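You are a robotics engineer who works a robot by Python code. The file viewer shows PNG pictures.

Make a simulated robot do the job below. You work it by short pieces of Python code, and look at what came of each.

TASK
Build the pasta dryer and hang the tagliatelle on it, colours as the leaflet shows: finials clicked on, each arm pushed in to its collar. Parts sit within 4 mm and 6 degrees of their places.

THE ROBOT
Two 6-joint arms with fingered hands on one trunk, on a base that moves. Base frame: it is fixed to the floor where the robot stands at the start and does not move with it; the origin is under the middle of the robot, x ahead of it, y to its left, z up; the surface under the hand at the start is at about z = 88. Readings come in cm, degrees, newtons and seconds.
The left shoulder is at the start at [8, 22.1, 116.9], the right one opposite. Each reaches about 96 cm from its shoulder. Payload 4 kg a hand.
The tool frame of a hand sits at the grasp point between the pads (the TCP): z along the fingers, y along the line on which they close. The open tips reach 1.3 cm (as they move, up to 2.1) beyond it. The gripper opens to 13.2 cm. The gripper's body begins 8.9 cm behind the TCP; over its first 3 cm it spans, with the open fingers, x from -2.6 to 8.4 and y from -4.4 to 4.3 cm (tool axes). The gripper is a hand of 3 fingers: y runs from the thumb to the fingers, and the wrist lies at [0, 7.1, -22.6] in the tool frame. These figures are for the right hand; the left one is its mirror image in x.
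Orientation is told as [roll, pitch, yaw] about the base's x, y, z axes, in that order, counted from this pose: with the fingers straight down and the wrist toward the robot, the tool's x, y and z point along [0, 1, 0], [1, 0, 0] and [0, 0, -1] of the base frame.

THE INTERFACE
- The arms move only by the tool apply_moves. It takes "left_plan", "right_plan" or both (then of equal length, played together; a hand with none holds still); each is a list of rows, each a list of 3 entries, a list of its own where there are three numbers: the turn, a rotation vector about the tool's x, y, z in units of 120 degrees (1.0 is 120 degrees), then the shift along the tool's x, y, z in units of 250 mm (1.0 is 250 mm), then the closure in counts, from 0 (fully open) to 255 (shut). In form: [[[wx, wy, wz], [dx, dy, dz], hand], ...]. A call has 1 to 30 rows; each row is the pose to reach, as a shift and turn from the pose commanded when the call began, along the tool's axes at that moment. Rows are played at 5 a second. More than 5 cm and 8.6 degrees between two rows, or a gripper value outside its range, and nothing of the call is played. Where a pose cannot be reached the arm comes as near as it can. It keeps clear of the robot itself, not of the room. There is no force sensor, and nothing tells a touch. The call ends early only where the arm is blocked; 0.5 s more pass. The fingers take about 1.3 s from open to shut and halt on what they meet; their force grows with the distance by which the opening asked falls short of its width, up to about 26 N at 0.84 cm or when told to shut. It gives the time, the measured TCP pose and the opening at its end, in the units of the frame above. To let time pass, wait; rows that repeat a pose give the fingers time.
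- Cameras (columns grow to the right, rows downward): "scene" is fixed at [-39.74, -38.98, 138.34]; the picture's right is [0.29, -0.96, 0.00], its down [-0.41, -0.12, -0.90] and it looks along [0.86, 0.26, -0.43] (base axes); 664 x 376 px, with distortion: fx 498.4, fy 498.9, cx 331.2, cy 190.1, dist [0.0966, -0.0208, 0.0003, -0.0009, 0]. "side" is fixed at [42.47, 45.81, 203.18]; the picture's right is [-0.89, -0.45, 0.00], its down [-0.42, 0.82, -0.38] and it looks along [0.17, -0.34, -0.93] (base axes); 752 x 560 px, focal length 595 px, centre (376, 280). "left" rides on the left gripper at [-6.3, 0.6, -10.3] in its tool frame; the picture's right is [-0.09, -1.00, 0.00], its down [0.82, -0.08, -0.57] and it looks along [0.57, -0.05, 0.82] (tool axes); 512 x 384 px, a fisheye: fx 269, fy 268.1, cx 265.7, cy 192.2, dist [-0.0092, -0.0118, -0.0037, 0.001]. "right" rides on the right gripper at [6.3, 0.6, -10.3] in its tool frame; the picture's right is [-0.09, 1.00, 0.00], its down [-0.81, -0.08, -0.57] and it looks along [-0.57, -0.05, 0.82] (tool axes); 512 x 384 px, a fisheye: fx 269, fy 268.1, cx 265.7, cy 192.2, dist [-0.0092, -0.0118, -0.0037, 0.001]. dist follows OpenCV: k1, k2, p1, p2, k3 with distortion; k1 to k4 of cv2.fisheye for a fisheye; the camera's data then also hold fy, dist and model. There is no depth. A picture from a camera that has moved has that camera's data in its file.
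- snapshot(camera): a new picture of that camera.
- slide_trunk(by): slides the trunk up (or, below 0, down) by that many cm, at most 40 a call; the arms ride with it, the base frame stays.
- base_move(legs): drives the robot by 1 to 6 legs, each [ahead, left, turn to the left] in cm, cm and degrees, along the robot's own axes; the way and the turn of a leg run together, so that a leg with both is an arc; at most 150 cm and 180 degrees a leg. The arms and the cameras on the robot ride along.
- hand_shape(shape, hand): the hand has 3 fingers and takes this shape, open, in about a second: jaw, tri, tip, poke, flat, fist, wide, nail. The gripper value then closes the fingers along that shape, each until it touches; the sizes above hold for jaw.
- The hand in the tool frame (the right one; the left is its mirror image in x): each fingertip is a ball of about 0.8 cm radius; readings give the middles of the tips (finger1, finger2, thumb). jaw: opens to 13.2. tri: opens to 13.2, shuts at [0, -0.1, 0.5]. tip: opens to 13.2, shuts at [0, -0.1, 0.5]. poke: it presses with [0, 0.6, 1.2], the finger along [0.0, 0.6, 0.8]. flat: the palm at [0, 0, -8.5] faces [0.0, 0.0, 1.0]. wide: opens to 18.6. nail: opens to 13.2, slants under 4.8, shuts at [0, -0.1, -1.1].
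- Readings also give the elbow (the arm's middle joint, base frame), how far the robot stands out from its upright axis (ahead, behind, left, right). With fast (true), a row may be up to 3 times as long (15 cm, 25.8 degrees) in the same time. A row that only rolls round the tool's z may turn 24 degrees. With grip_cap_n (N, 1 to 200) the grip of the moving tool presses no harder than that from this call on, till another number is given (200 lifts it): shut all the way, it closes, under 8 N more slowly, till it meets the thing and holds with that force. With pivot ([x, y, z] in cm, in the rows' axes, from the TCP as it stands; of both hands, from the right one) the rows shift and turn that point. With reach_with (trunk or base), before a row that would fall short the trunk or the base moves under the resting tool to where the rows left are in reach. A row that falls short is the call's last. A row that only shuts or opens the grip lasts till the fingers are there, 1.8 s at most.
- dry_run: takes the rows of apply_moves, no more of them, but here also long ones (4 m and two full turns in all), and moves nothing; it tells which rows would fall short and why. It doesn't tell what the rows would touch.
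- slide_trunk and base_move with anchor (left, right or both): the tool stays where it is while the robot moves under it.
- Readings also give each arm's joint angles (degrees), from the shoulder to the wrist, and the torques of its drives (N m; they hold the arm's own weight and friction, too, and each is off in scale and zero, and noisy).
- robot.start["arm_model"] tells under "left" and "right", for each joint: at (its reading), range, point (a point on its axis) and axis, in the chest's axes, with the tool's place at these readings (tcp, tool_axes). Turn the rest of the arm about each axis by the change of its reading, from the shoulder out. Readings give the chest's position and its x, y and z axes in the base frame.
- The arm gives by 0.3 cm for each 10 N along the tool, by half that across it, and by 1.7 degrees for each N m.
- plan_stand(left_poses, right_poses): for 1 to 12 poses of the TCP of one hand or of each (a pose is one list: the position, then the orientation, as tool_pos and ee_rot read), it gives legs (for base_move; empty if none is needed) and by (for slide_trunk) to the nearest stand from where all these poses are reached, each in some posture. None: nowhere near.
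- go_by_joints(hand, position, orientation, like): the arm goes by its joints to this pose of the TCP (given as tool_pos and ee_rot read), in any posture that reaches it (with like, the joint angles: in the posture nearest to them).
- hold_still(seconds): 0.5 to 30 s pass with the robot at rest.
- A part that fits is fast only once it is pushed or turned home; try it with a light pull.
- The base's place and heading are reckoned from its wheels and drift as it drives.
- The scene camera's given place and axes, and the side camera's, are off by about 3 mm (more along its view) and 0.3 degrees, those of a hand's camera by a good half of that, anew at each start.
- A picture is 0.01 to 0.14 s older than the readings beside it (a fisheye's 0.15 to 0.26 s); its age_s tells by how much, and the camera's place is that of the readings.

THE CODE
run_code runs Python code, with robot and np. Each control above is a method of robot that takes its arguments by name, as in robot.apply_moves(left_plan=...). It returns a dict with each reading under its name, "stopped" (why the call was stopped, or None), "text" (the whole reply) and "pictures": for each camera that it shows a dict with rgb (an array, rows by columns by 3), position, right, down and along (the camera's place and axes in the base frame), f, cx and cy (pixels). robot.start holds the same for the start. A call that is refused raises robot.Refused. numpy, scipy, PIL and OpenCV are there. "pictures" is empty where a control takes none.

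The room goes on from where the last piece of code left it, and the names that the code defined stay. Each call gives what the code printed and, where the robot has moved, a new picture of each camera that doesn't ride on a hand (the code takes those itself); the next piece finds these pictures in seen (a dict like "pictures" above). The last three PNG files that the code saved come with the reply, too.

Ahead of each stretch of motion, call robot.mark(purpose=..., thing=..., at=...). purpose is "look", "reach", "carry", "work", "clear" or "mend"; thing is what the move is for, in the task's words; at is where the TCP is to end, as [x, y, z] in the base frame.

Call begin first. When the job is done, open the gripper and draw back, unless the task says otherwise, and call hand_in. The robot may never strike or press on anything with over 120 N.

Request:
begin()

```text
The code runs in /workdir/runs/start0.
clock: 0.0
left_tool_pos: [53.15, 68.63, 71.81]
left_ee_rot: [21.5, -19.5, -3.8]
left_width: 13.19
left_shape: jaw
left_fingertips: [[-1.22, 7.38, 0.51], [1.18, 7.42, 0.53], [-0.03, -7.44, 0.41]]
left_joint angles: [41.0, 34.7, 0.0, 71.7, -28.7, -108.0, -42.5]
left_joint torques: [-0.51, 19.6, 0.64, 7.15, -0.43, 0.3, -0.06]
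left_elbow: [26.3, 38.07, 88.19]
right_tool_pos: [26.42, -21.45, 122.02]
right_ee_rot: [-0.1, 0.1, 0.0]
right_width: 13.19
right_shape: jaw
right_fingertips: [[1.19, 7.5, 0.51], [-1.17, 7.45, 0.52], [0.01, -7.53, 0.38]]
right_joint angles: [-1.2, 77.6, 0.0, 129.9, -0.9, 112.7, 0.6]
right_joint torques: [-0.87, 17.39, -0.52, -4.11, -0.07, -0.63, -0.04]
right_elbow: [45.27, -21.52, 112.65]
trunk travel left (down, up): [-42.2, 41.8]
robot x, y, heading: [0.19, -0.29, -0.1]
stands out: [61.6, 29.0, 70.6, 29.3]
chest position: [0.41, 0.2, 117.03]
chest axes: [[1.0, 0.0, -0.0029], [0.0, 1.0, -0.0011], [0.0029, 0.0011, 1.0]]
at 0 s; pictures: scene, side
```

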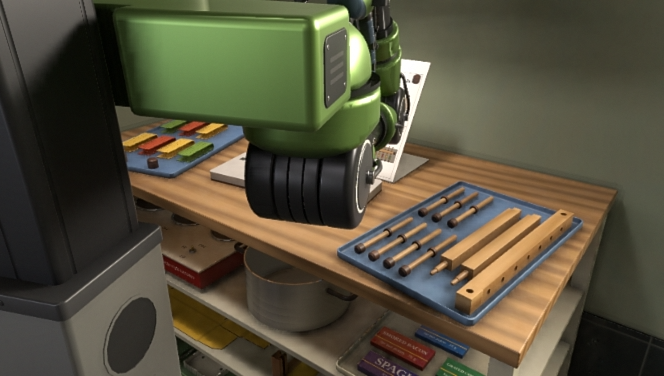

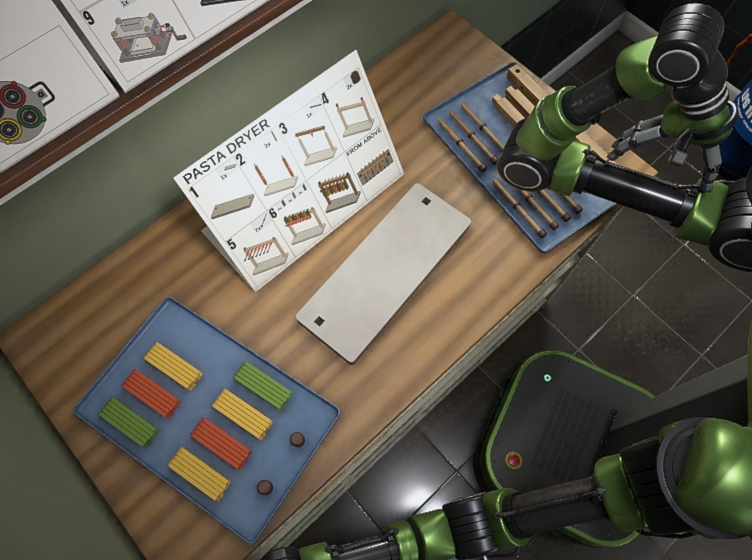

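```python
import numpy as np, cv2
from PIL import Image
print(robot.start.keys())
for k,v in robot.start.items():
    if k not in('pictures','text'): print(k,v)
P={}
for c in ['scene','side','left','right']:
    r=robot.snapshot(camera=c)
    p=r['pictures'][c]; P[c]=p
    print(c,{k:v for k,v in p.items() if k!='rgb'})
    Image.fromarray(p['rgb']).save(f's0_{c}.png')
im=Image.fromarray(P['side']['rgb']).crop((165,40,415,300)).resize((1250,1300),Image.LANCZOS); im.save('leaf.png')
Image.fromarray(np.hstack([P['left']['rgb'],P['right']['rgb']])).resize((2048,768),Image.LANCZOS).save('hands.png')
```

```text
dict_keys(['stopped', 'text', 'clock', 'left_tool_pos', 'left_ee_rot', 'left_width', 'left_shape', 'left_fingertips', 'left_joint angles', 'left_joint torques', 'left_elbow', 'right_tool_pos', 'right_ee_rot', 'right_width', 'right_shape', 'right_fingertips', 'right_joint angles', 'right_joint torques', 'right_elbow', 'trunk travel left (down, up)', 'robot x, y, heading', 'stands out', 'chest position', 'chest axes', 'pictures', 'arm_model'])
stopped None
clock 0.0
left_tool_pos [53.15, 68.63, 71.81]
left_ee_rot [21.5, -19.5, -3.8]
left_width 13.19
left_shape jaw
left_fingertips [[-1.22, 7.38, 0.51], [1.18, 7.42, 0.53], [-0.03, -7.44, 0.41]]
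left_joint angles [41.0, 34.7, 0.0, 71.7, -28.7, -108.0, -42.5]
left_joint torques [-0.51, 19.6, 0.64, 7.15, -0.43, 0.3, -0.06]
left_elbow [26.3, 38.07, 88.19]
right_tool_pos [26.42, -21.45, 122.02]
right_ee_rot [-0.1, 0.1, 0.0]
right_width 13.19
right_shape jaw
right_fingertips [[1.19, 7.5, 0.51], [-1.17, 7.45, 0.52], [0.01, -7.53, 0.38]]
right_joint angles [-1.2, 77.6, 0.0, 129.9, -0.9, 112.7, 0.6]
right_joint torques [-0.87, 17.39, -0.52, -4.11, -0.07, -0.63, -0.04]
right_elbow [45.27, -21.52, 112.65]
trunk travel left (down, up) [-42.2, 41.8]
robot x, y, heading [0.19, -0.29, -0.1]
stands out [61.6, 29.0, 70.6, 29.3]
chest position [0.41, 0.2, 117.03]
chest axes [[1.0, 0.0, -0.0029], [0.0, 1.0, -0.0011], [0.0029, 0.0011, 1.0]]
arm_model {'left': {'at': [40.99, 34.7, 0.0, 71.74, -28.72, -108.03, -42.53], 'range': [[-107.0, 107.0], [-66.0, 124.0], [0.0, 0.0], [2.0, 147.0], [-164.0, 164.0], [-115.0, 115.0], [-172.0, 172.0]], 'point': [[7.63, 21.94, 10.42], [7.66, 21.96, 0.06], [12.52, 26.17, -9.17], [26.21, 38.03, -28.54], [34.95, 45.62, -29.05], [51.77, 60.25, -22.4], [49.37, 62.39, -28.62]], 'axis': [[-0.0029, -0.0011, 1.0], [0.6559, -0.7549, 0.0011], [0.0, 0.0, 0.0], [0.6559, -0.7549, 0.0011], [-0.7232, -0.6287, -0.2858], [0.6792, -0.5723, -0.4595], [0.343, -0.306, 0.8881]], 'slides': [False, False, False, False, False, False, False], 'tcp': [52.8, 68.5, -44.53], 'tool_axes': [[-0.0619, 0.936, 0.3464], [0.9385, -0.0635, 0.3394], [0.3397, 0.3461, -0.8745]]}, 'right': {'at': [-1.24, 77.56, 0.0, 129.89, -0.87, 112.66, 0.62], 'range': [[-107.0, 107.0], [-66.0, 124.0], [0.0, 0.0], [2.0, 147.0], [-164.0, 164.0], [-115.0, 115.0], [-172.0, 172.0]], 'point': [[7.63, -22.22, 10.37], [7.66, -22.21, 0.01], [18.65, -21.97, -2.38], [45.1, -21.39, -4.25], [43.39, -21.44, 7.2], [32.61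, -21.7, 27.81], [28.14, -21.69, 22.43]], 'axis': [[0.0029, 0.0011, -1.0], [0.0217, -0.9998, -0.001], [0.0, 0.0, 0.0], [0.0217, -0.9998, -0.001], [-0.4634, -0.011, 0.8861], [0.0083, -0.9999, -0.008], [-0.6392, 0.0009, -0.7691]], 'slides': [False, False, False, False, False, False, False], 'tcp': [25.65, -21.67, 5.22], 'tool_axes': [[0.0, 1.0, 0.0011], [1.0, 0.0, 0.0047], [0.0047, 0.0011, -1.0]]}}
scene {'position': array([-39.74, -38.98, 138.34]), 'right': array([ 0.2916, -0.9565,  0.    ]), 'down': array([-0.4093, -0.1248, -0.9038]), 'along': array([ 0.8645,  0.2636, -0.4279]), 'f': 498.4, 'cx': 331.2, 'cy': 190.1, 'fy': 498.9, 'dist': array([ 0.0966, -0.0208,  0.0003, -0.0009,  0.    ]), 'model': 'radial', 'age_s': 0.1}
side {'position': array([ 42.47,  45.81, 203.18]), 'right': array([-0.8906, -0.4548,  0.    ]), 'down': array([-0.4213,  0.8249, -0.3768]), 'along': array([ 0.1714, -0.3356, -0.9263]), 'f': 595.4, 'cx': 376.0, 'cy': 280.0, 'age_s': 0.12}
left {'position': array([50.54, 59.25, 78.91]), 'right': array([-0.9308, -0.0235, -0.3648]), 'down': array([-0.3122,  0.5703,  0.7599]), 'along': array([ 0.1901,  0.8212, -0.5382]), 'f': 269.0, 'cx': 265.7, 'cy': 192.2, 'fy': 268.1, 'dist': array([-0.0092, -0.0118, -0.0037,  0.001 ]), 'model': 'fisheye', 'age_s': 0.223}
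right {'position': array([ 26.92, -15.12, 132.28]), 'right': array([ 0.9956, -0.0934, -0.0017]), 'down': array([-0.0753, -0.8136,  0.5766]), 'along': array([-0.0552, -0.5739, -0.8171]), 'f': 269.0, 'cx': 265.7, 'cy': 192.2, 'fy': 268.1, 'dist': array([-0.0092, -0.0118, -0.0037,  0.001 ]), 'model': 'fisheye', 'age_s': 0.224}
at 0 s; pictures: s0_left.png, s0_right.png, leaf.png
```

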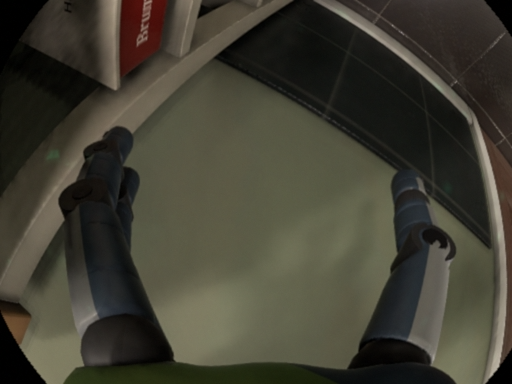

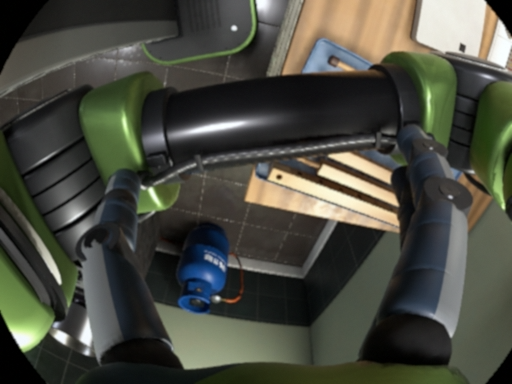

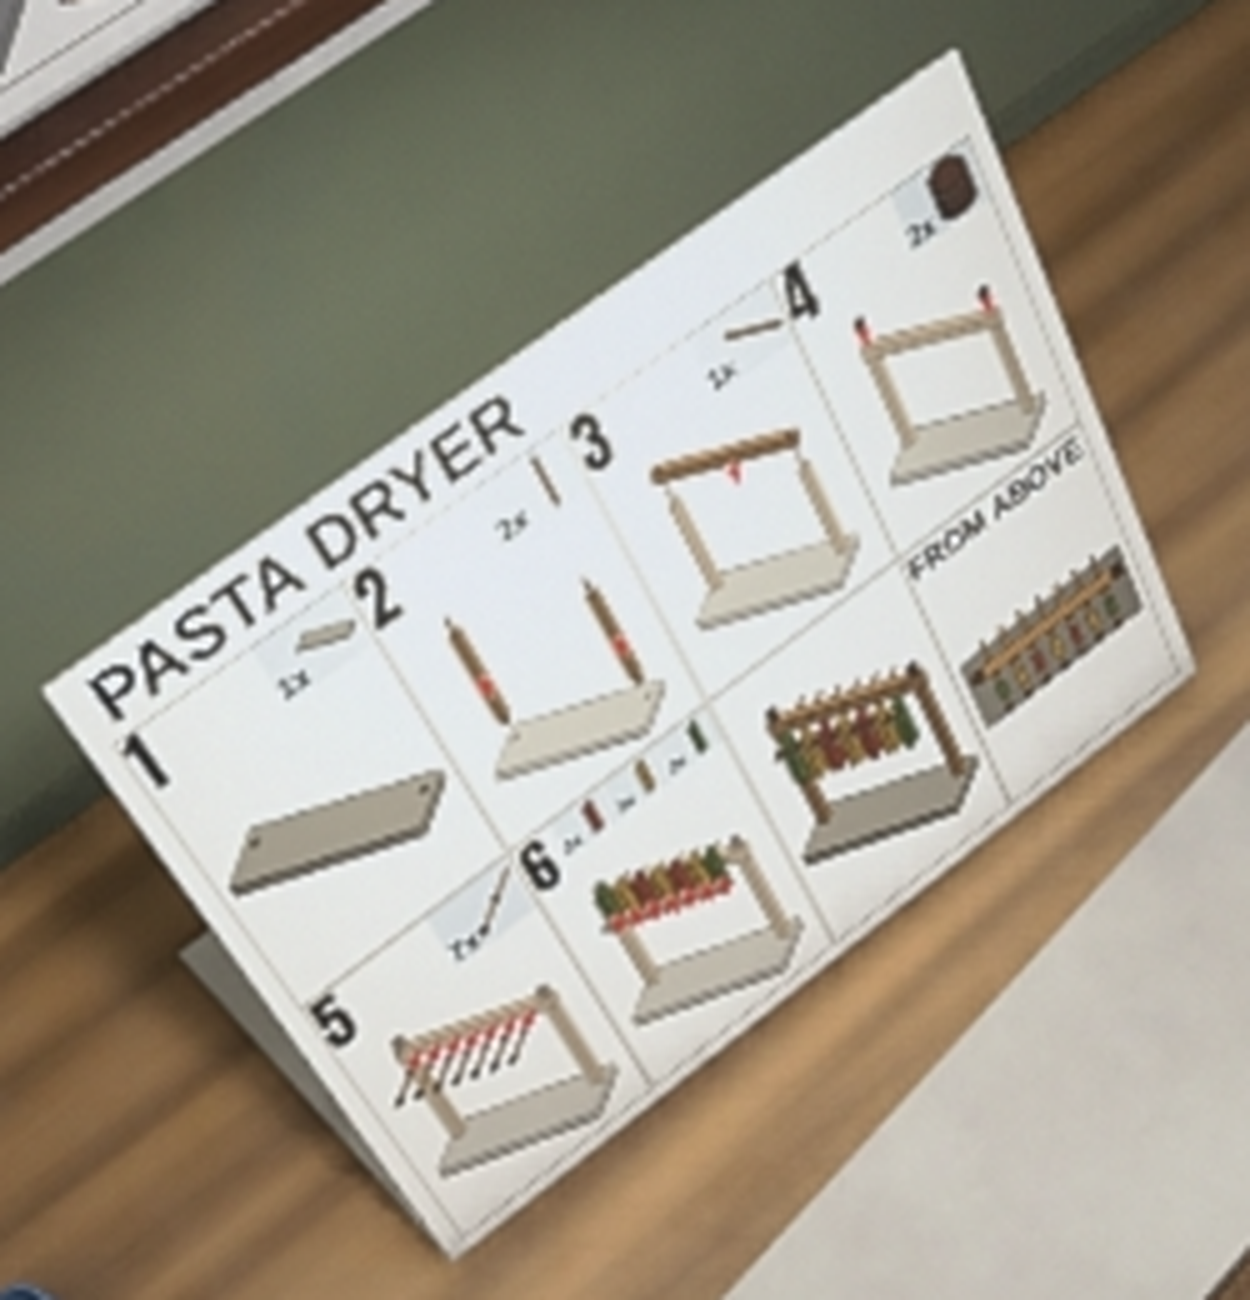

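```python
def crop(p,box,s,name,grid=None):
    rgb=p['rgb'] if isinstance(p,dict) else p
    im=Image.fromarray(rgb).crop(box); im=im.resize((int(im.width*s),int(im.height*s)),Image.BICUBIC)
    if grid:
        a=np.array(im)
        for x in range((box[0]//grid+1)*grid,box[2],grid):
            X=int((x+.5-box[0])*s); cv2.line(a,(X,0),(X,10),(255,255,0),1); cv2.putText(a,str(x),(X-12,22),0,.4,(255,255,0),1)
        for y in range((box[1]//grid+1)*grid,box[3],grid):
            Y=int((y+.5-box[1])*s); cv2.line(a,(0,Y),(10,Y),(255,255,0),1); cv2.putText(a,str(y),(12,Y+4),0,.4,(255,255,0),1)
        im=Image.fromarray(a)
    im.save(name)
crop(P['side'],(275,135,405,250),10,'a.png')
crop(P['scene'],(325,165,600,340),5,'b.png',20)
crop(P['side'],(60,280,360,555),4.5,'c.png',20)
```

```text
at 0 s; pictures: a.png, b.png, c.png
```

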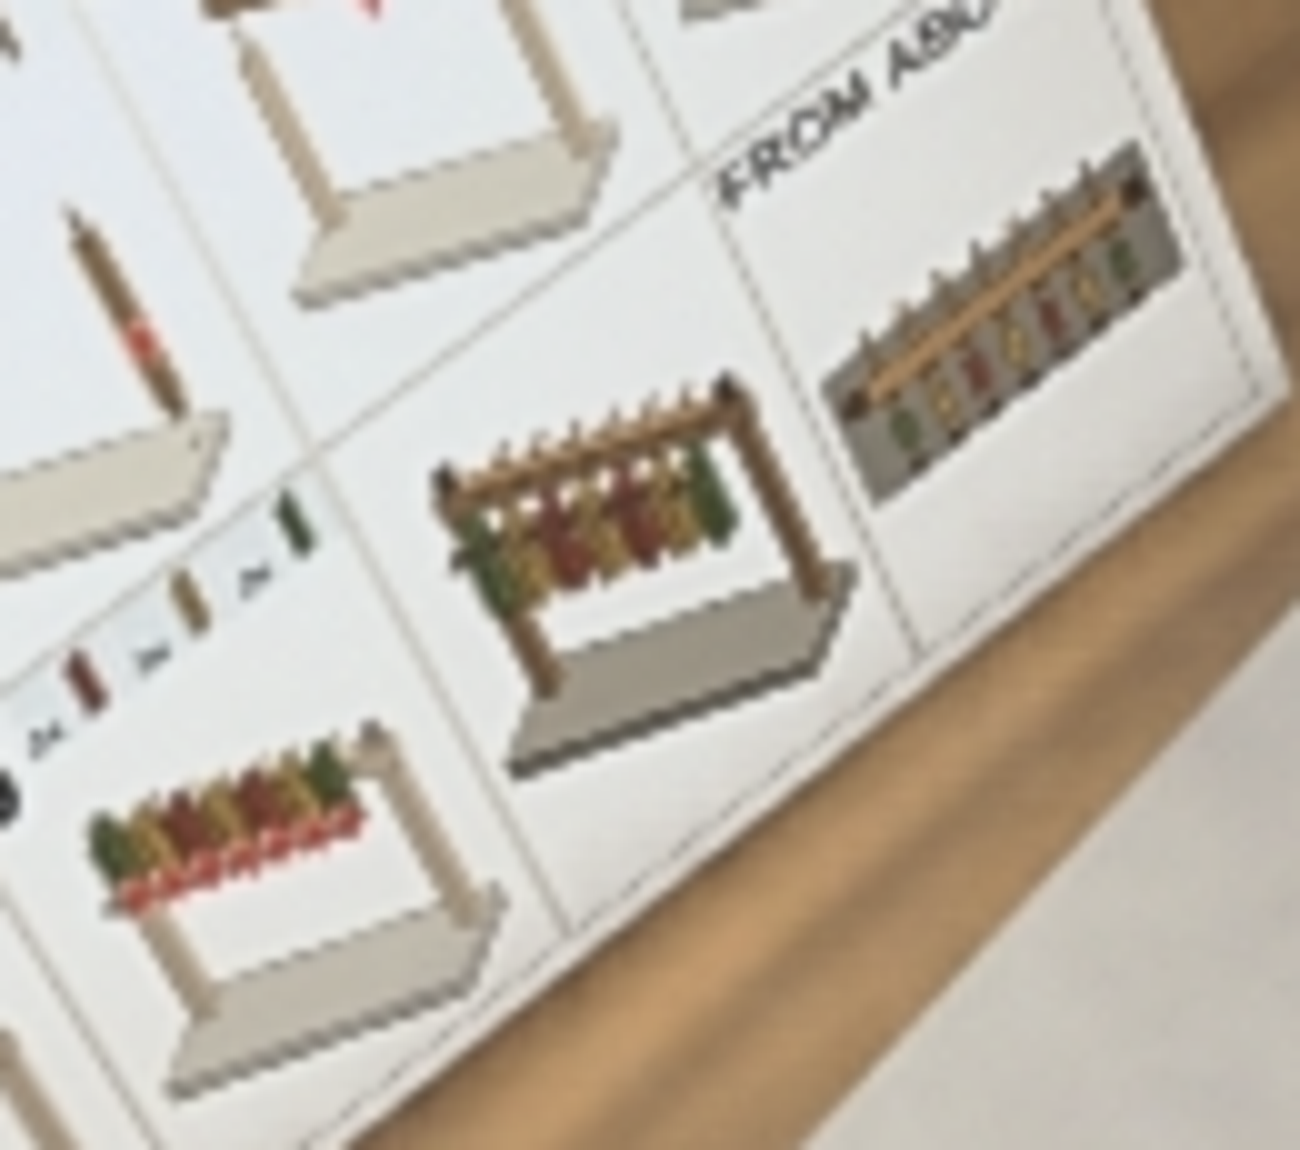

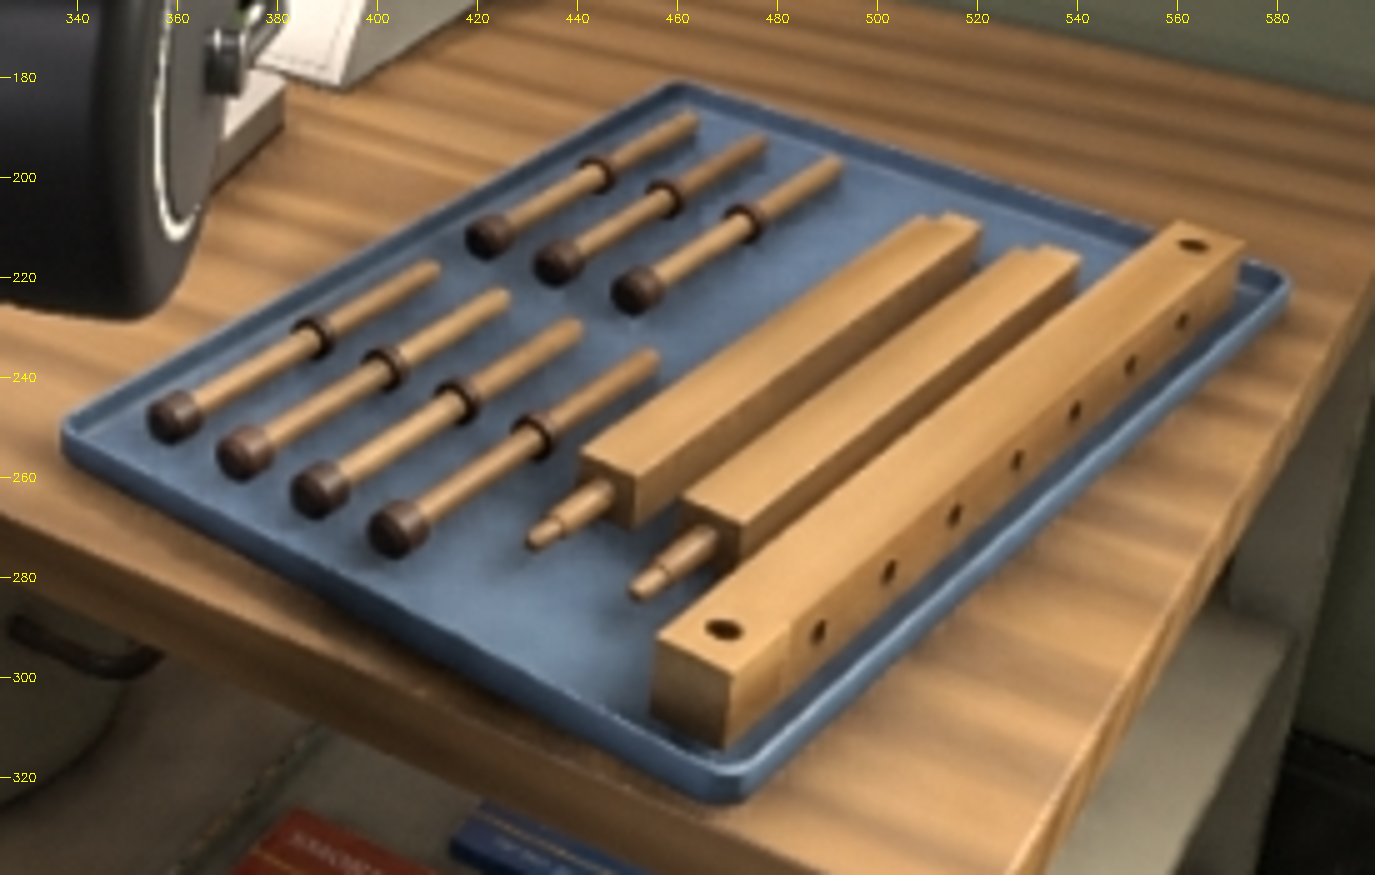

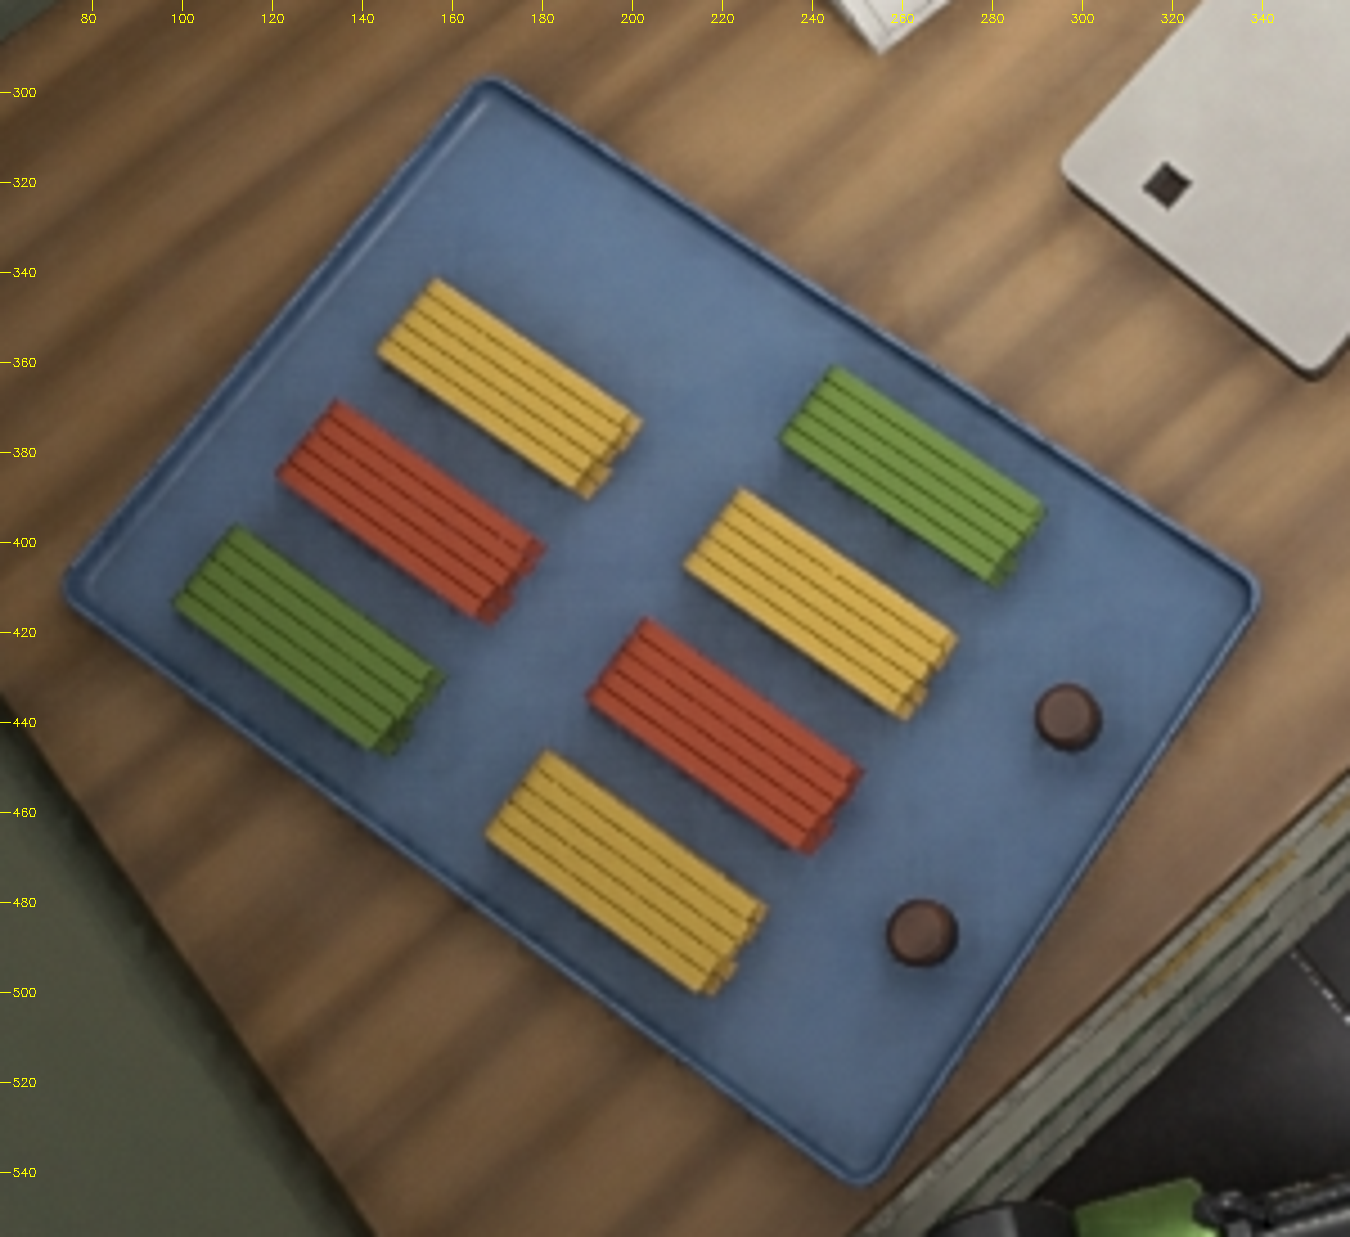

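```python
from scipy.spatial.transform import Rotation as Rot
from scipy.optimize import least_squares
np.set_printoptions(precision=2,suppress=True,linewidth=150)
def camR(p):
    M=np.array([p['right'],p['down'],p['along']],float); U,_,Vt=np.linalg.svd(M); return U@Vt
def Kmat(p): return np.array([[p['f'],0,p['cx']],[0,p.get('fy',p['f']),p['cy']],[0,0,1.]])
def ray(p,uv):
    uv=np.array(uv,float).reshape(-1,1,2); K=Kmat(p)
    if p.get('model')=='fisheye':
        xy=(uv[:,0]-[p['cx'],p['cy']])/[p['f'],p['fy']]; td=np.linalg.norm(xy,axis=1); th=td.copy(); k=p['dist']
        for _ in range(20): th=td/(1+k[0]*th**2+k[1]*th**4+k[2]*th**6+k[3]*th**8)
        d=np.c_[xy/np.maximum(td,1e-9)[:,None]*np.sin(th)[:,None],np.cos(th)]
    else:
        n=cv2.undistortPoints(uv,K,np.array(p.get('dist',np.zeros(5)),float))[:,0]; d=np.c_[n,np.ones(len(n))]
    d=d@camR(p); d/=np.linalg.norm(d,axis=1)[:,None]
    return d if len(d)>1 else d[0]
def proj(p,X):
    X=np.array(X,float); one=X.ndim==1; c=(X.reshape(-1,3)-p['position'])@camR(p).T
    if p.get('model')=='fisheye':
        r=np.linalg.norm(c[:,:2],axis=1); th=np.arctan2(r,c[:,2]); k=p['dist']
        td=th*(1+k[0]*th**2+k[1]*th**4+k[2]*th**6+k[3]*th**8)
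        uv=c[:,:2]/np.maximum(r,1e-9)[:,None]*td[:,None]*[p['f'],p['fy']]+[p['cx'],p['cy']]
    else:
        uv=cv2.projectPoints(c,np.zeros(3),np.zeros(3),Kmat(p),np.array(p.get('dist',np.zeros(5)),float))[0][:,0]
    return uv[0] if one else uv
def onz(p,uv,z):
    d=ray(p,uv); o=p['position']
    return o+d*((z-o[2])/d[...,2])[...,None]
def tri(*obs):
    A=np.zeros((3,3));b=np.zeros(3)
    for p,uv in obs:
        d=ray(p,uv);M=np.eye(3)-np.outer(d,d);A+=M;b+=M@p['position']
    X=np.linalg.solve(A,b)
    return X,[round(float(np.linalg.norm(proj(p,X)-uv)),2) for p,uv in obs]
crop(P['side'],(410,50,670,270),5,'a.png',20)
crop(P['scene'],(105,100,255,195),9,'b.png',10)
crop(P['side'],(285,170,485,370),6,'c.png',10)
```

```text
at 0 s; pictures: a.png, b.png, c.png
```

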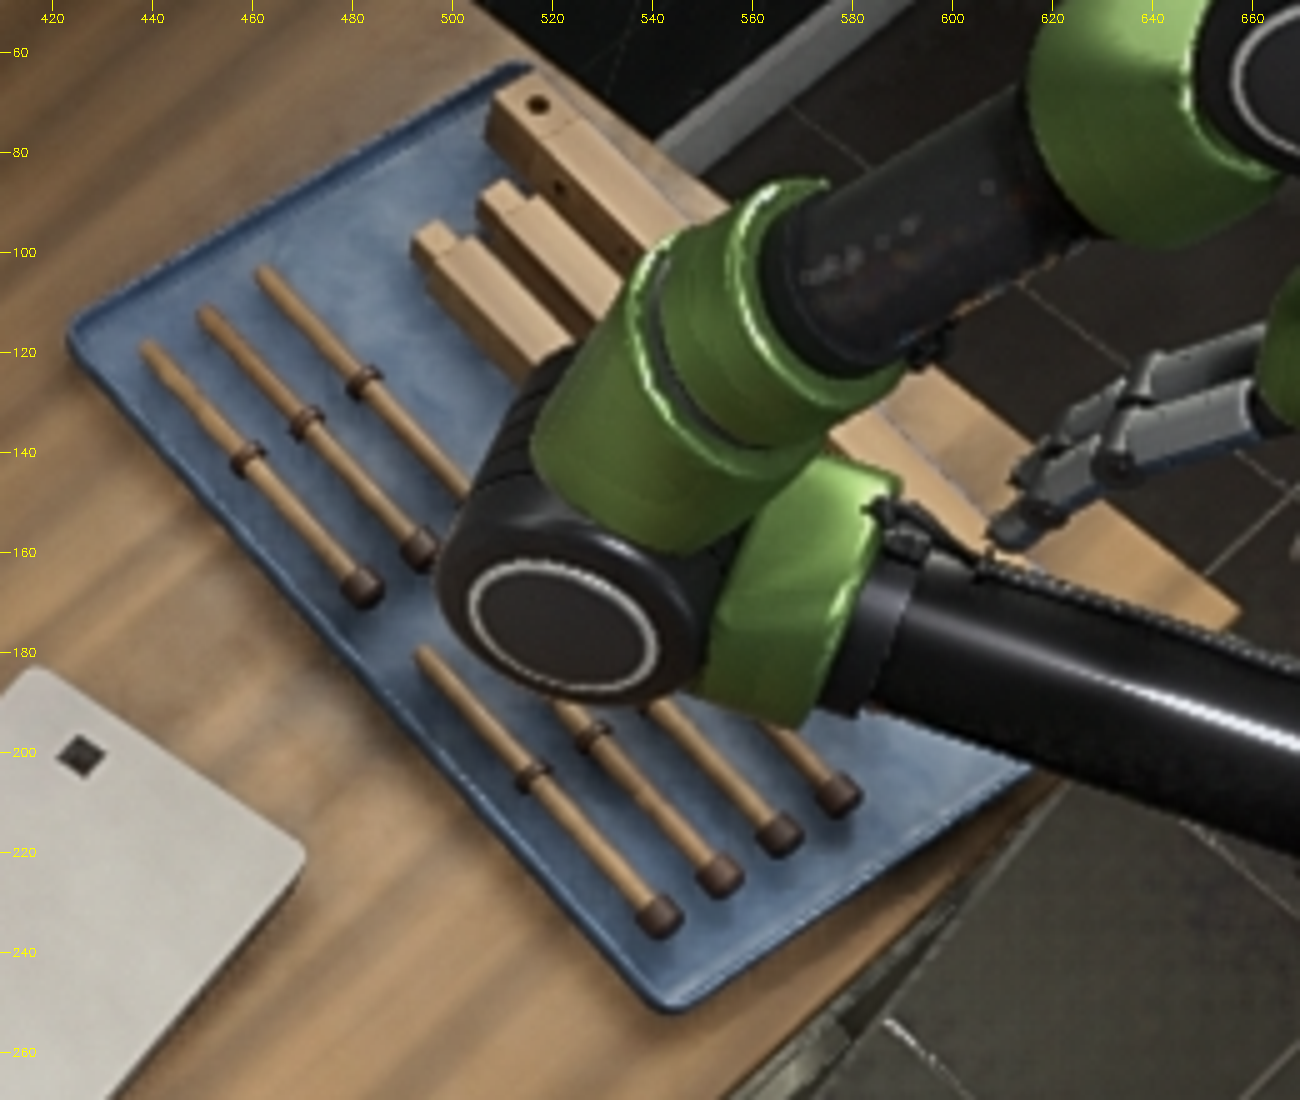

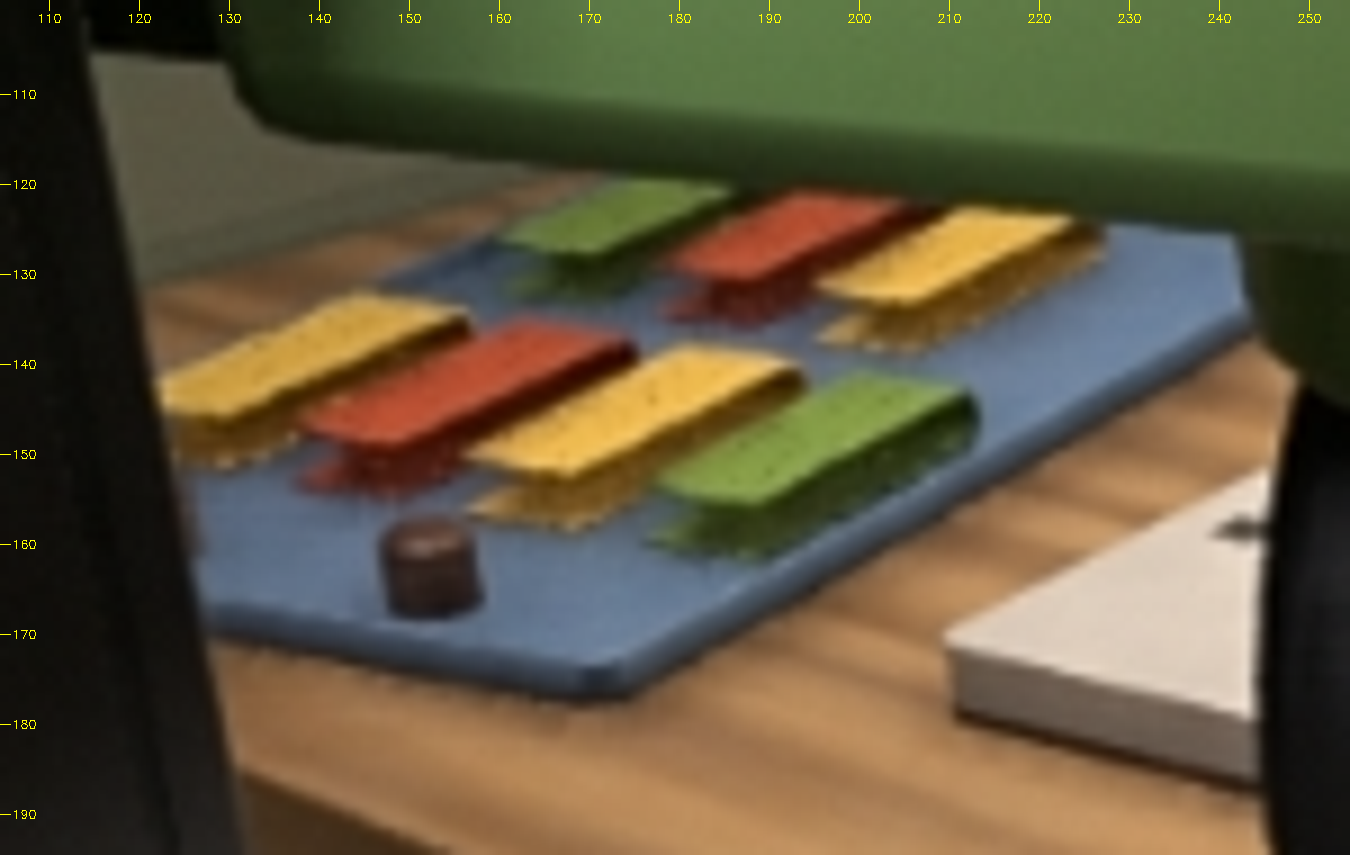

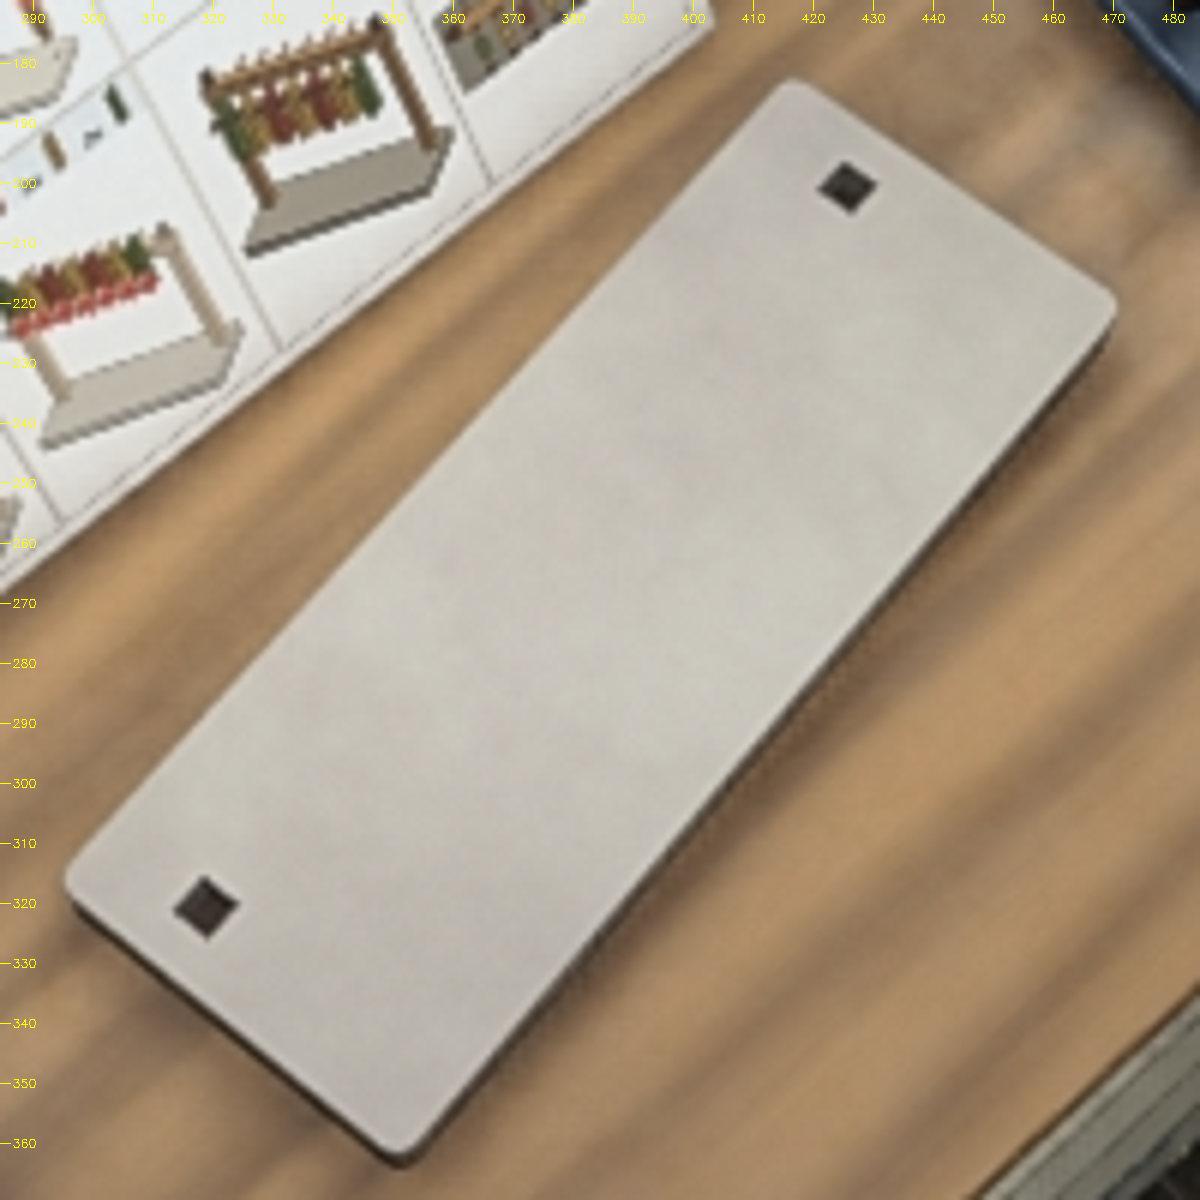

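```python
S=P['side'];C=P['scene']
def px(box0,s,xy): return (np.array(xy,float)+.5)/s+np.array(box0)-.5
sa=lambda *xy:px((410,50),5,xy); sb=lambda *xy:px((325,165),5,xy); sc=lambda *xy:px((285,170),6,xy); sd=lambda *xy:px((105,100),9,xy); se=lambda *xy:px((60,280),4.5,xy)
pts={'knob1':(sa(659,916),sb(175,416)),'knob2':(sa(720,875),sb(245,453)),'knob3':(sa(779,834),sb(320,491)),'knob4':(sa(839,794),sb(398,529)),
'knob5':(sa(362,586),sb(490,236)),'knob6':(sa(422,549),sb(559,263)),
'col1':(sa(533,776),sb(314,339)),'col2':(sa(593,735),sb(384,369)),'col5':(sa(248,457),sb(596,174)),'col6':(sa(307,420),sb(665,198)),'col7':(sa(365,380),sb(744,223)),
'tip1':(sa(420,652),sb(433,267)),'tip5':(sa(146,346),sb(692,122)),'tip6':(sa(204,311),sb(760,143)),'tip7':(sa(263,270),sb(836,165)),
'beamhole':(sa(538,104),sb(1193,245)),
'sockL':(sc(206,907),sd(1243,528)),'fin1':(se(1067,713),sd(430,535)),'basecorner':(sc(400,1157),sd(948,640)),
'tablecorner':(sa(1242,610),(519,360))}
for k,(a,b) in pts.items(): print(k,*tri((S,a),(C,b)))
for k,uv in dict(sockL=sc(206,907),sockR=sc(848,187),c1=sc(58,882),c2=sc(400,1162),c3=sc(1124,302),c4=sc(792,72)).items(): print(k,onz(S,uv,90))
for uv in [(452,11),(0,332),(146,559),(657,172),(270,530)]: print('table',onz(S,uv,88))
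for uv in [(255,291),(404,174),(202,231)]: print('leaf',onz(S,uv,88))
print(tri((S,(356,50)),(C,(430,63))))
```

```text
knob1 [ 37.04 -21.09  89.37] [0.23, 0.27]
knob2 [ 35.41 -24.11  89.35] [0.33, 0.4]
knob3 [ 33.84 -27.14  89.33] [0.35, 0.43]
knob4 [ 32.22 -30.14  89.41] [0.3, 0.38]
knob5 [ 54.78 -30.36  89.4 ] [0.69, 0.73]
knob6 [ 53.15 -33.36  89.44] [0.64, 0.7]
col1 [ 44.34 -24.93  89.28] [0.64, 0.71]
col2 [ 42.76 -27.95  89.37] [0.72, 0.82]
col5 [ 62.06 -34.11  89.48] [1.29, 1.32]
col6 [ 60.47 -37.16  89.53] [1.28, 1.35]
col7 [ 59.   -40.45  89.53] [1.08, 1.17]
tip1 [ 51.17 -28.45  89.44] [0.3, 0.32]
tip5 [ 68.81 -37.71  89.42] [0.93, 0.93]
tip6 [ 67.24 -40.72  89.48] [0.8, 0.82]
tip7 [ 65.71 -43.98  89.59] [0.94, 0.99]
beamhole [ 57.65 -56.96  91.77] [0.86, 1.04]
sockL [69.35 18.09 90.32] [1.17, 0.9]
fin1 [61.97 39.75 90.26] [0.79, 0.6]
basecorner [59.81 22.42 90.06] [0.14, 0.11]
tablecorner [ 18.94 -48.4   87.44] [1.53, 2.49]
sockL [69.57 17.81 90.  ]
sockR [ 62.21 -16.65  90.  ]
c1 [74.39 19.29 90.  ]
c2 [59.75 22.53 90.  ]
c3 [ 51.44 -16.89  90.  ]
c4 [ 66.09 -20.07  90.  ]
table [ 80.26 -70.94  88.  ]
table [126.17  48.65  88.  ]
table [75.68 69.48 88.  ]
table [ 19.31 -48.15  88.  ]
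table [58.72 55.56 88.  ]
leaf [85.   17.68 88.  ]
leaf [ 69.89 -21.73  88.  ]
leaf [102.46  11.    88.  ]
(array([ 83.63, -26.33, 114.54]), [1.83, 1.45])
at 0 s; pictures: none, as the robot has not moved
```

```python
# pasta corners (top layer) in the side picture
hk={'G1':[(833,365),(779,437),(1035,505),(985,578)],'Y1':[(741,488),(684,563),(945,628),(895,708)],'R1':[(645,617),(586,695),(850,763),(795,843)],'Y2':[(546,750),(485,831),(757,903),(700,990)],
'Y3':[(436,278),(377,351),(628,413),(575,488)],'R2':[(336,400),(276,473),(530,540),(475,612)],'G2':[(236,523),(174,601),(430,668),(372,748)]}
for k,v in hk.items():
    X=onz(S,[se(*a) for a in v],90.1); b=(X[0]+X[1])/2;o=(X[2]+X[3])/2
    print(k,b,o,'w',np.linalg.norm(X[0]-X[1]).round(2),'L',np.linalg.norm(b-o).round(2),np.degrees(np.arctan2(*(b-o)[1::-1])).round(1))
print('fin',onz(S,se(1067,713),90.6),onz(S,se(921,929),90.6))
# posts, beam in the scene picture
for k,(uv,z) in dict(p1a=((580,457),90.9),p1b=((636,477),90.9),p1c=((921,214),90.9),p1d=((982,225),90.9),p2a=((683,498),90.9),p2b=((741,523),90.9),p2d=((1081,258),90.9),pin1=((533,541),89.6),pin2=((638,591),89.6),
   b1=((657,637),91.6),b2=((733,672),91.6),b3=((1178,220),91.6),b4=((1246,242),91.6),h1=((724,629),91.6),h2=((1193,245),91.6)).items(): print(k,onz(C,sb(*uv),z))
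for uv in [(545,352),(480,440),(490,490),(600,370),(650,400)]: print('base',onz(S,uv,25),onz(S,uv,35))
AM=robot.start['arm_model']
def rotv(v): return Rot.from_rotvec(v).as_matrix()
def fk(h,q,chest,full=False):
    m=AM[h]; cp,cR=chest; R=np.eye(3);t=np.zeros(3);pts=[];axs=[]
    for i in range(7):
        p=np.array(m['point'][i]);a=np.array(m['axis'][i],float)
        pts.append(cp+cR@(R@p+t));axs.append(cR@R@a)
        if i==2: continue
        Ri=rotv(a/np.linalg.norm(a)*np.radians(q[i]-m['at'][i])); t=R@(p-Ri@p)+t; R=R@Ri
    T=cp+cR@(R@np.array(m['tcp'])+t); TR=cR@R@np.array(m['tool_axes']).T
    return (T,TR,np.array(pts),np.array(axs)) if full else (T,TR)
R0=np.array([[0,1,0],[1,0,0],[0,0,-1.]]).T
def e2R(e): return Rot.from_euler('xyz',e,degrees=True).as_matrix()@R0
def R2e(R): return Rot.from_matrix(R@R0.T).as_euler('xyz',degrees=True)
st=robot.start; ch=(np.array(st['chest position']),np.array(st['chest axes']).T)
for h in('left','right'):
    T,TR=fk(h,st[h+'_joint angles'],ch); print(T,R2e(TR),st[h+'_tool_pos'],st[h+'_ee_rot'])
print(robot.start['text'][:200]); print([a for a in dir(robot) if not a.startswith('_')])
```

```text
G1 [78.6  33.39 90.1 ] [67.75 34.61 90.1 ] w 3.76 L 10.92 -6.4
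Y1 [79.27 39.74 90.1 ] [68.42 40.82 90.1 ] w 3.79 L 10.91 -5.7
R1 [79.91 46.14 90.1 ] [69.16 47.23 90.1 ] w 3.8 L 10.8 -5.8
Y2 [80.55 52.5  90.1 ] [69.58 53.63 90.1 ] w 3.8 L 11.02 -5.9
Y3 [96.12 38.04 90.1 ] [85.23 39.19 90.1 ] w 3.89 L 10.95 -6.0
R2 [96.82 44.43 90.1 ] [85.96 45.53 90.1 ] w 3.78 L 10.91 -5.8
G2 [97.42 50.73 90.1 ] [86.6  51.92 90.1 ] w 3.85 L 10.88 -6.3
fin [62.01 39.66 90.6 ] [63.   49.57 90.6 ]
p1a [ 36.16 -35.65  90.9 ]
p1b [ 35.47 -37.58  90.9 ]
p1c [ 58.82 -47.03  90.9 ]
p1d [ 58.52 -49.34  90.9 ]
p2a [ 34.64 -39.18  90.9 ]
p2b [ 33.72 -41.09  90.9 ]
p2d [ 56.68 -52.89  90.9 ]
pin1 [ 32.53 -34.57  89.6 ]
pin2 [ 30.72 -38.14  89.6 ]
b1 [ 25.62 -38.91  91.6 ]
b2 [ 24.58 -41.17  91.6 ]
b3 [ 59.8  -56.51  91.6 ]
b4 [ 58.56 -58.79  91.6 ]
h1 [ 26.65 -40.81  91.6 ]
h2 [ 57.69 -56.84  91.6 ]
base [ 18.21 -21.1   25.  ] [ 19.57 -17.34  35.  ]
base [25.58 12.28 25.  ] [26.53 14.16 35.  ]
base [17.62 23.65 25.  ] [19.01 24.9  35.  ]
base [  1.27 -23.42  25.  ] [  3.58 -19.53  35.  ]
base [-15.02 -21.5   25.  ] [-11.79 -17.73  35.  ]
[53.08 68.66 72.25] [ 21.52 -19.69  -3.83] [53.15, 68.63, 71.81] [21.5, -19.5, -3.8]
[ 26.09 -21.46 122.2 ] [ 0.03 -0.19 -0.05] [26.42, -21.45, 122.02] [-0.1, 0.1, 0.0]
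clock: 0.0
left_tool_pos: [53.15, 68.63, 71.81]
left_ee_rot: [21.5, -19.5, -3.8]
left_width: 13.19
left_shape: jaw
left_fingertips: [[-1.22, 7.38, 0.51], [1.18, 7.42, 0.53], [-0.03, -7.44, 0.41]]
left
['Refused', 'start']
at 0 s; pictures: none, as the robot has not moved
```

```python
L0=P['left'];R0p=P['right']
for uv in [(217,57),(350,140),(490,248),(300,5),(400,55),(470,118)]: print('L',uv,onz(L0,uv,0))
for uv in [(160,255),(305,275),(333,225),(200,265)]: print('R',uv,onz(R0p,uv,0))
def Rz(a): return rotv([0,0,np.radians(a)])
def Ry(a): return rotv([0,np.radians(a),0])
def Rx(a): return rotv([np.radians(a),0,0])
def ik(h,T,TR,q0,chest,it=60):
    q=np.array(q0,float); lim=np.array(AM[h]['range']); idx=[0,1,3,4,5,6]
    for _ in range(it):
        t,R,pts,axs=fk(h,q,chest,True)
        e=np.r_[T-t,20*Rot.from_matrix(TR@R.T).as_rotvec()]
        if np.linalg.norm(e)<.01: break
        J=np.array([np.r_[np.cross(axs[i],t-pts[i]),20*axs[i]] for i in idx]).T
        dq=J.T@np.linalg.solve(J@J.T+.5*np.eye(6),e); m=np.abs(dq).max()
        if m>.4: dq*=.4/m
        q[idx]+=np.degrees(dq); q=np.clip(q,lim[:,0],lim[:,1])
    return q,np.linalg.norm(e)
# analytic IK (all wrist branches)
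def ikall(h,T,TR,chest):
    m=AM[h];cp,cR=chest;pt=np.array(m['point']);ax=np.array(m['axis'],float);at=np.array(m['at']);TA=np.array(m['tool_axes']).T
    wt=TA.T@(pt[5]-np.array(m['tcp'])); W=cR.T@(T+TR@wt-cp); Rd=cR.T@TR@TA.T
    sh=pt[1]; d=W-sh; d0=pt[5]-sh
    hd0=np.cross([0,0,1.],ax[1]);hd0/=np.linalg.norm(hd0)
    if hd0@d0<0: hd0=-hd0
    yaw=np.arctan2(d[1],d[0])-np.arctan2(hd0[1],hd0[0]); q=at.copy(); q[0]+=np.degrees(yaw)*np.sign(ax[0][2])
    u0=pt[3]-sh;f0=pt[5]-pt[3];a=np.linalg.norm(u0);b=np.linalg.norm(f0);D=np.linalg.norm(d)
    if D>a+b-.01: return []
    ang=lambda v:np.arctan2(v[2],v@hd0)
    e0=ang(f0)-ang(u0);e=np.arccos(np.clip((D*D-a*a-b*b)/(2*a*b),-1,1))
    up=np.arctan2(d[2],np.hypot(d[0],d[1]))-np.arctan2(b*np.sin(e),a+b*np.cos(e))
    q[1]+=np.degrees(up-ang(u0)); q[3]+=np.degrees(e-e0)
    out=[]
    q[4]=0;q[5]=0;q[6]=0
    t,R,pts,axs=fk(h,q,chest,True)
    # wrist: rotation about a4,a5,a6(=a4 dir at q5=0)
    a4=axs[4]/np.linalg.norm(axs[4]);a5=axs[5]-a4*(axs[5]@a4);a5/=np.linalg.norm(a5);B=np.c_[np.cross(a5,a4),a5,a4]
    E=Rot.from_matrix(B.T@(TR@R.T)@B).as_euler('ZYZ',degrees=True); s=np.sign(axs[6]@a4)
    for (x,y,z) in [E,(E[0]+180,-E[1],E[2]+180)]:
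        qq=q.copy();qq[4]=(x+180)%360-180;qq[5]=y;qq[6]=(s*z+180)%360-180; out.append(qq)
    return out
def margin(h,q):
    lim=np.array(AM[h]['range']);idx=[0,1,3,4,5,6]
    return np.minimum(q-lim[:,0],lim[:,1]-q)[idx].min()
for h in('left','right'):
    T,TR=fk(h,st[h+'_joint angles'],ch); print(ikall(h,T,TR,ch))
    q=np.array(st[h+'_joint angles']);q[4:]=0; print(fk(h,q,ch,True)[3][4:])
```

```text
L (217, 57) [ 99.5  104.03   0.  ]
L (350, 140) [ 45.47 126.85   0.  ]
L (490, 248) [-53.47 161.38   0.  ]
L (300, 5) [70.3  80.15  0.  ]
L (400, 55) [38.78 87.76  0.  ]
L (470, 118) [ 8.49 98.56  0.  ]
R (160, 255) [ -71.02 -161.09    0.  ]
R (305, 275) [  42.03 -193.1     0.  ]
R (333, 225) [  60.88 -139.44    0.  ]
R (200, 265) [ -40.32 -173.59    0.  ]
[array([ 40.97,  34.7 ,   0.  ,  71.69, 151.3 , 108.01, 137.53]), array([  40.97,   34.7 ,    0.  ,   71.69,  -28.7 , -108.01,  -42.47])]
[[-0.72 -0.63 -0.28]
 [ 0.66 -0.75  0.  ]
 [-0.72 -0.63 -0.28]]
[array([ -1.13,  77.6 ,   0.  , 129.9 ,  -0.84, 112.7 ,   0.57]), array([  -1.13,   77.6 ,    0.  ,  129.9 ,  179.16, -112.7 , -179.43])]
[[-0.46 -0.01  0.89]
 [ 0.02 -1.    0.  ]
 [-0.46 -0.01  0.89]]
at 0 s; pictures: none, as the robot has not moved
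```

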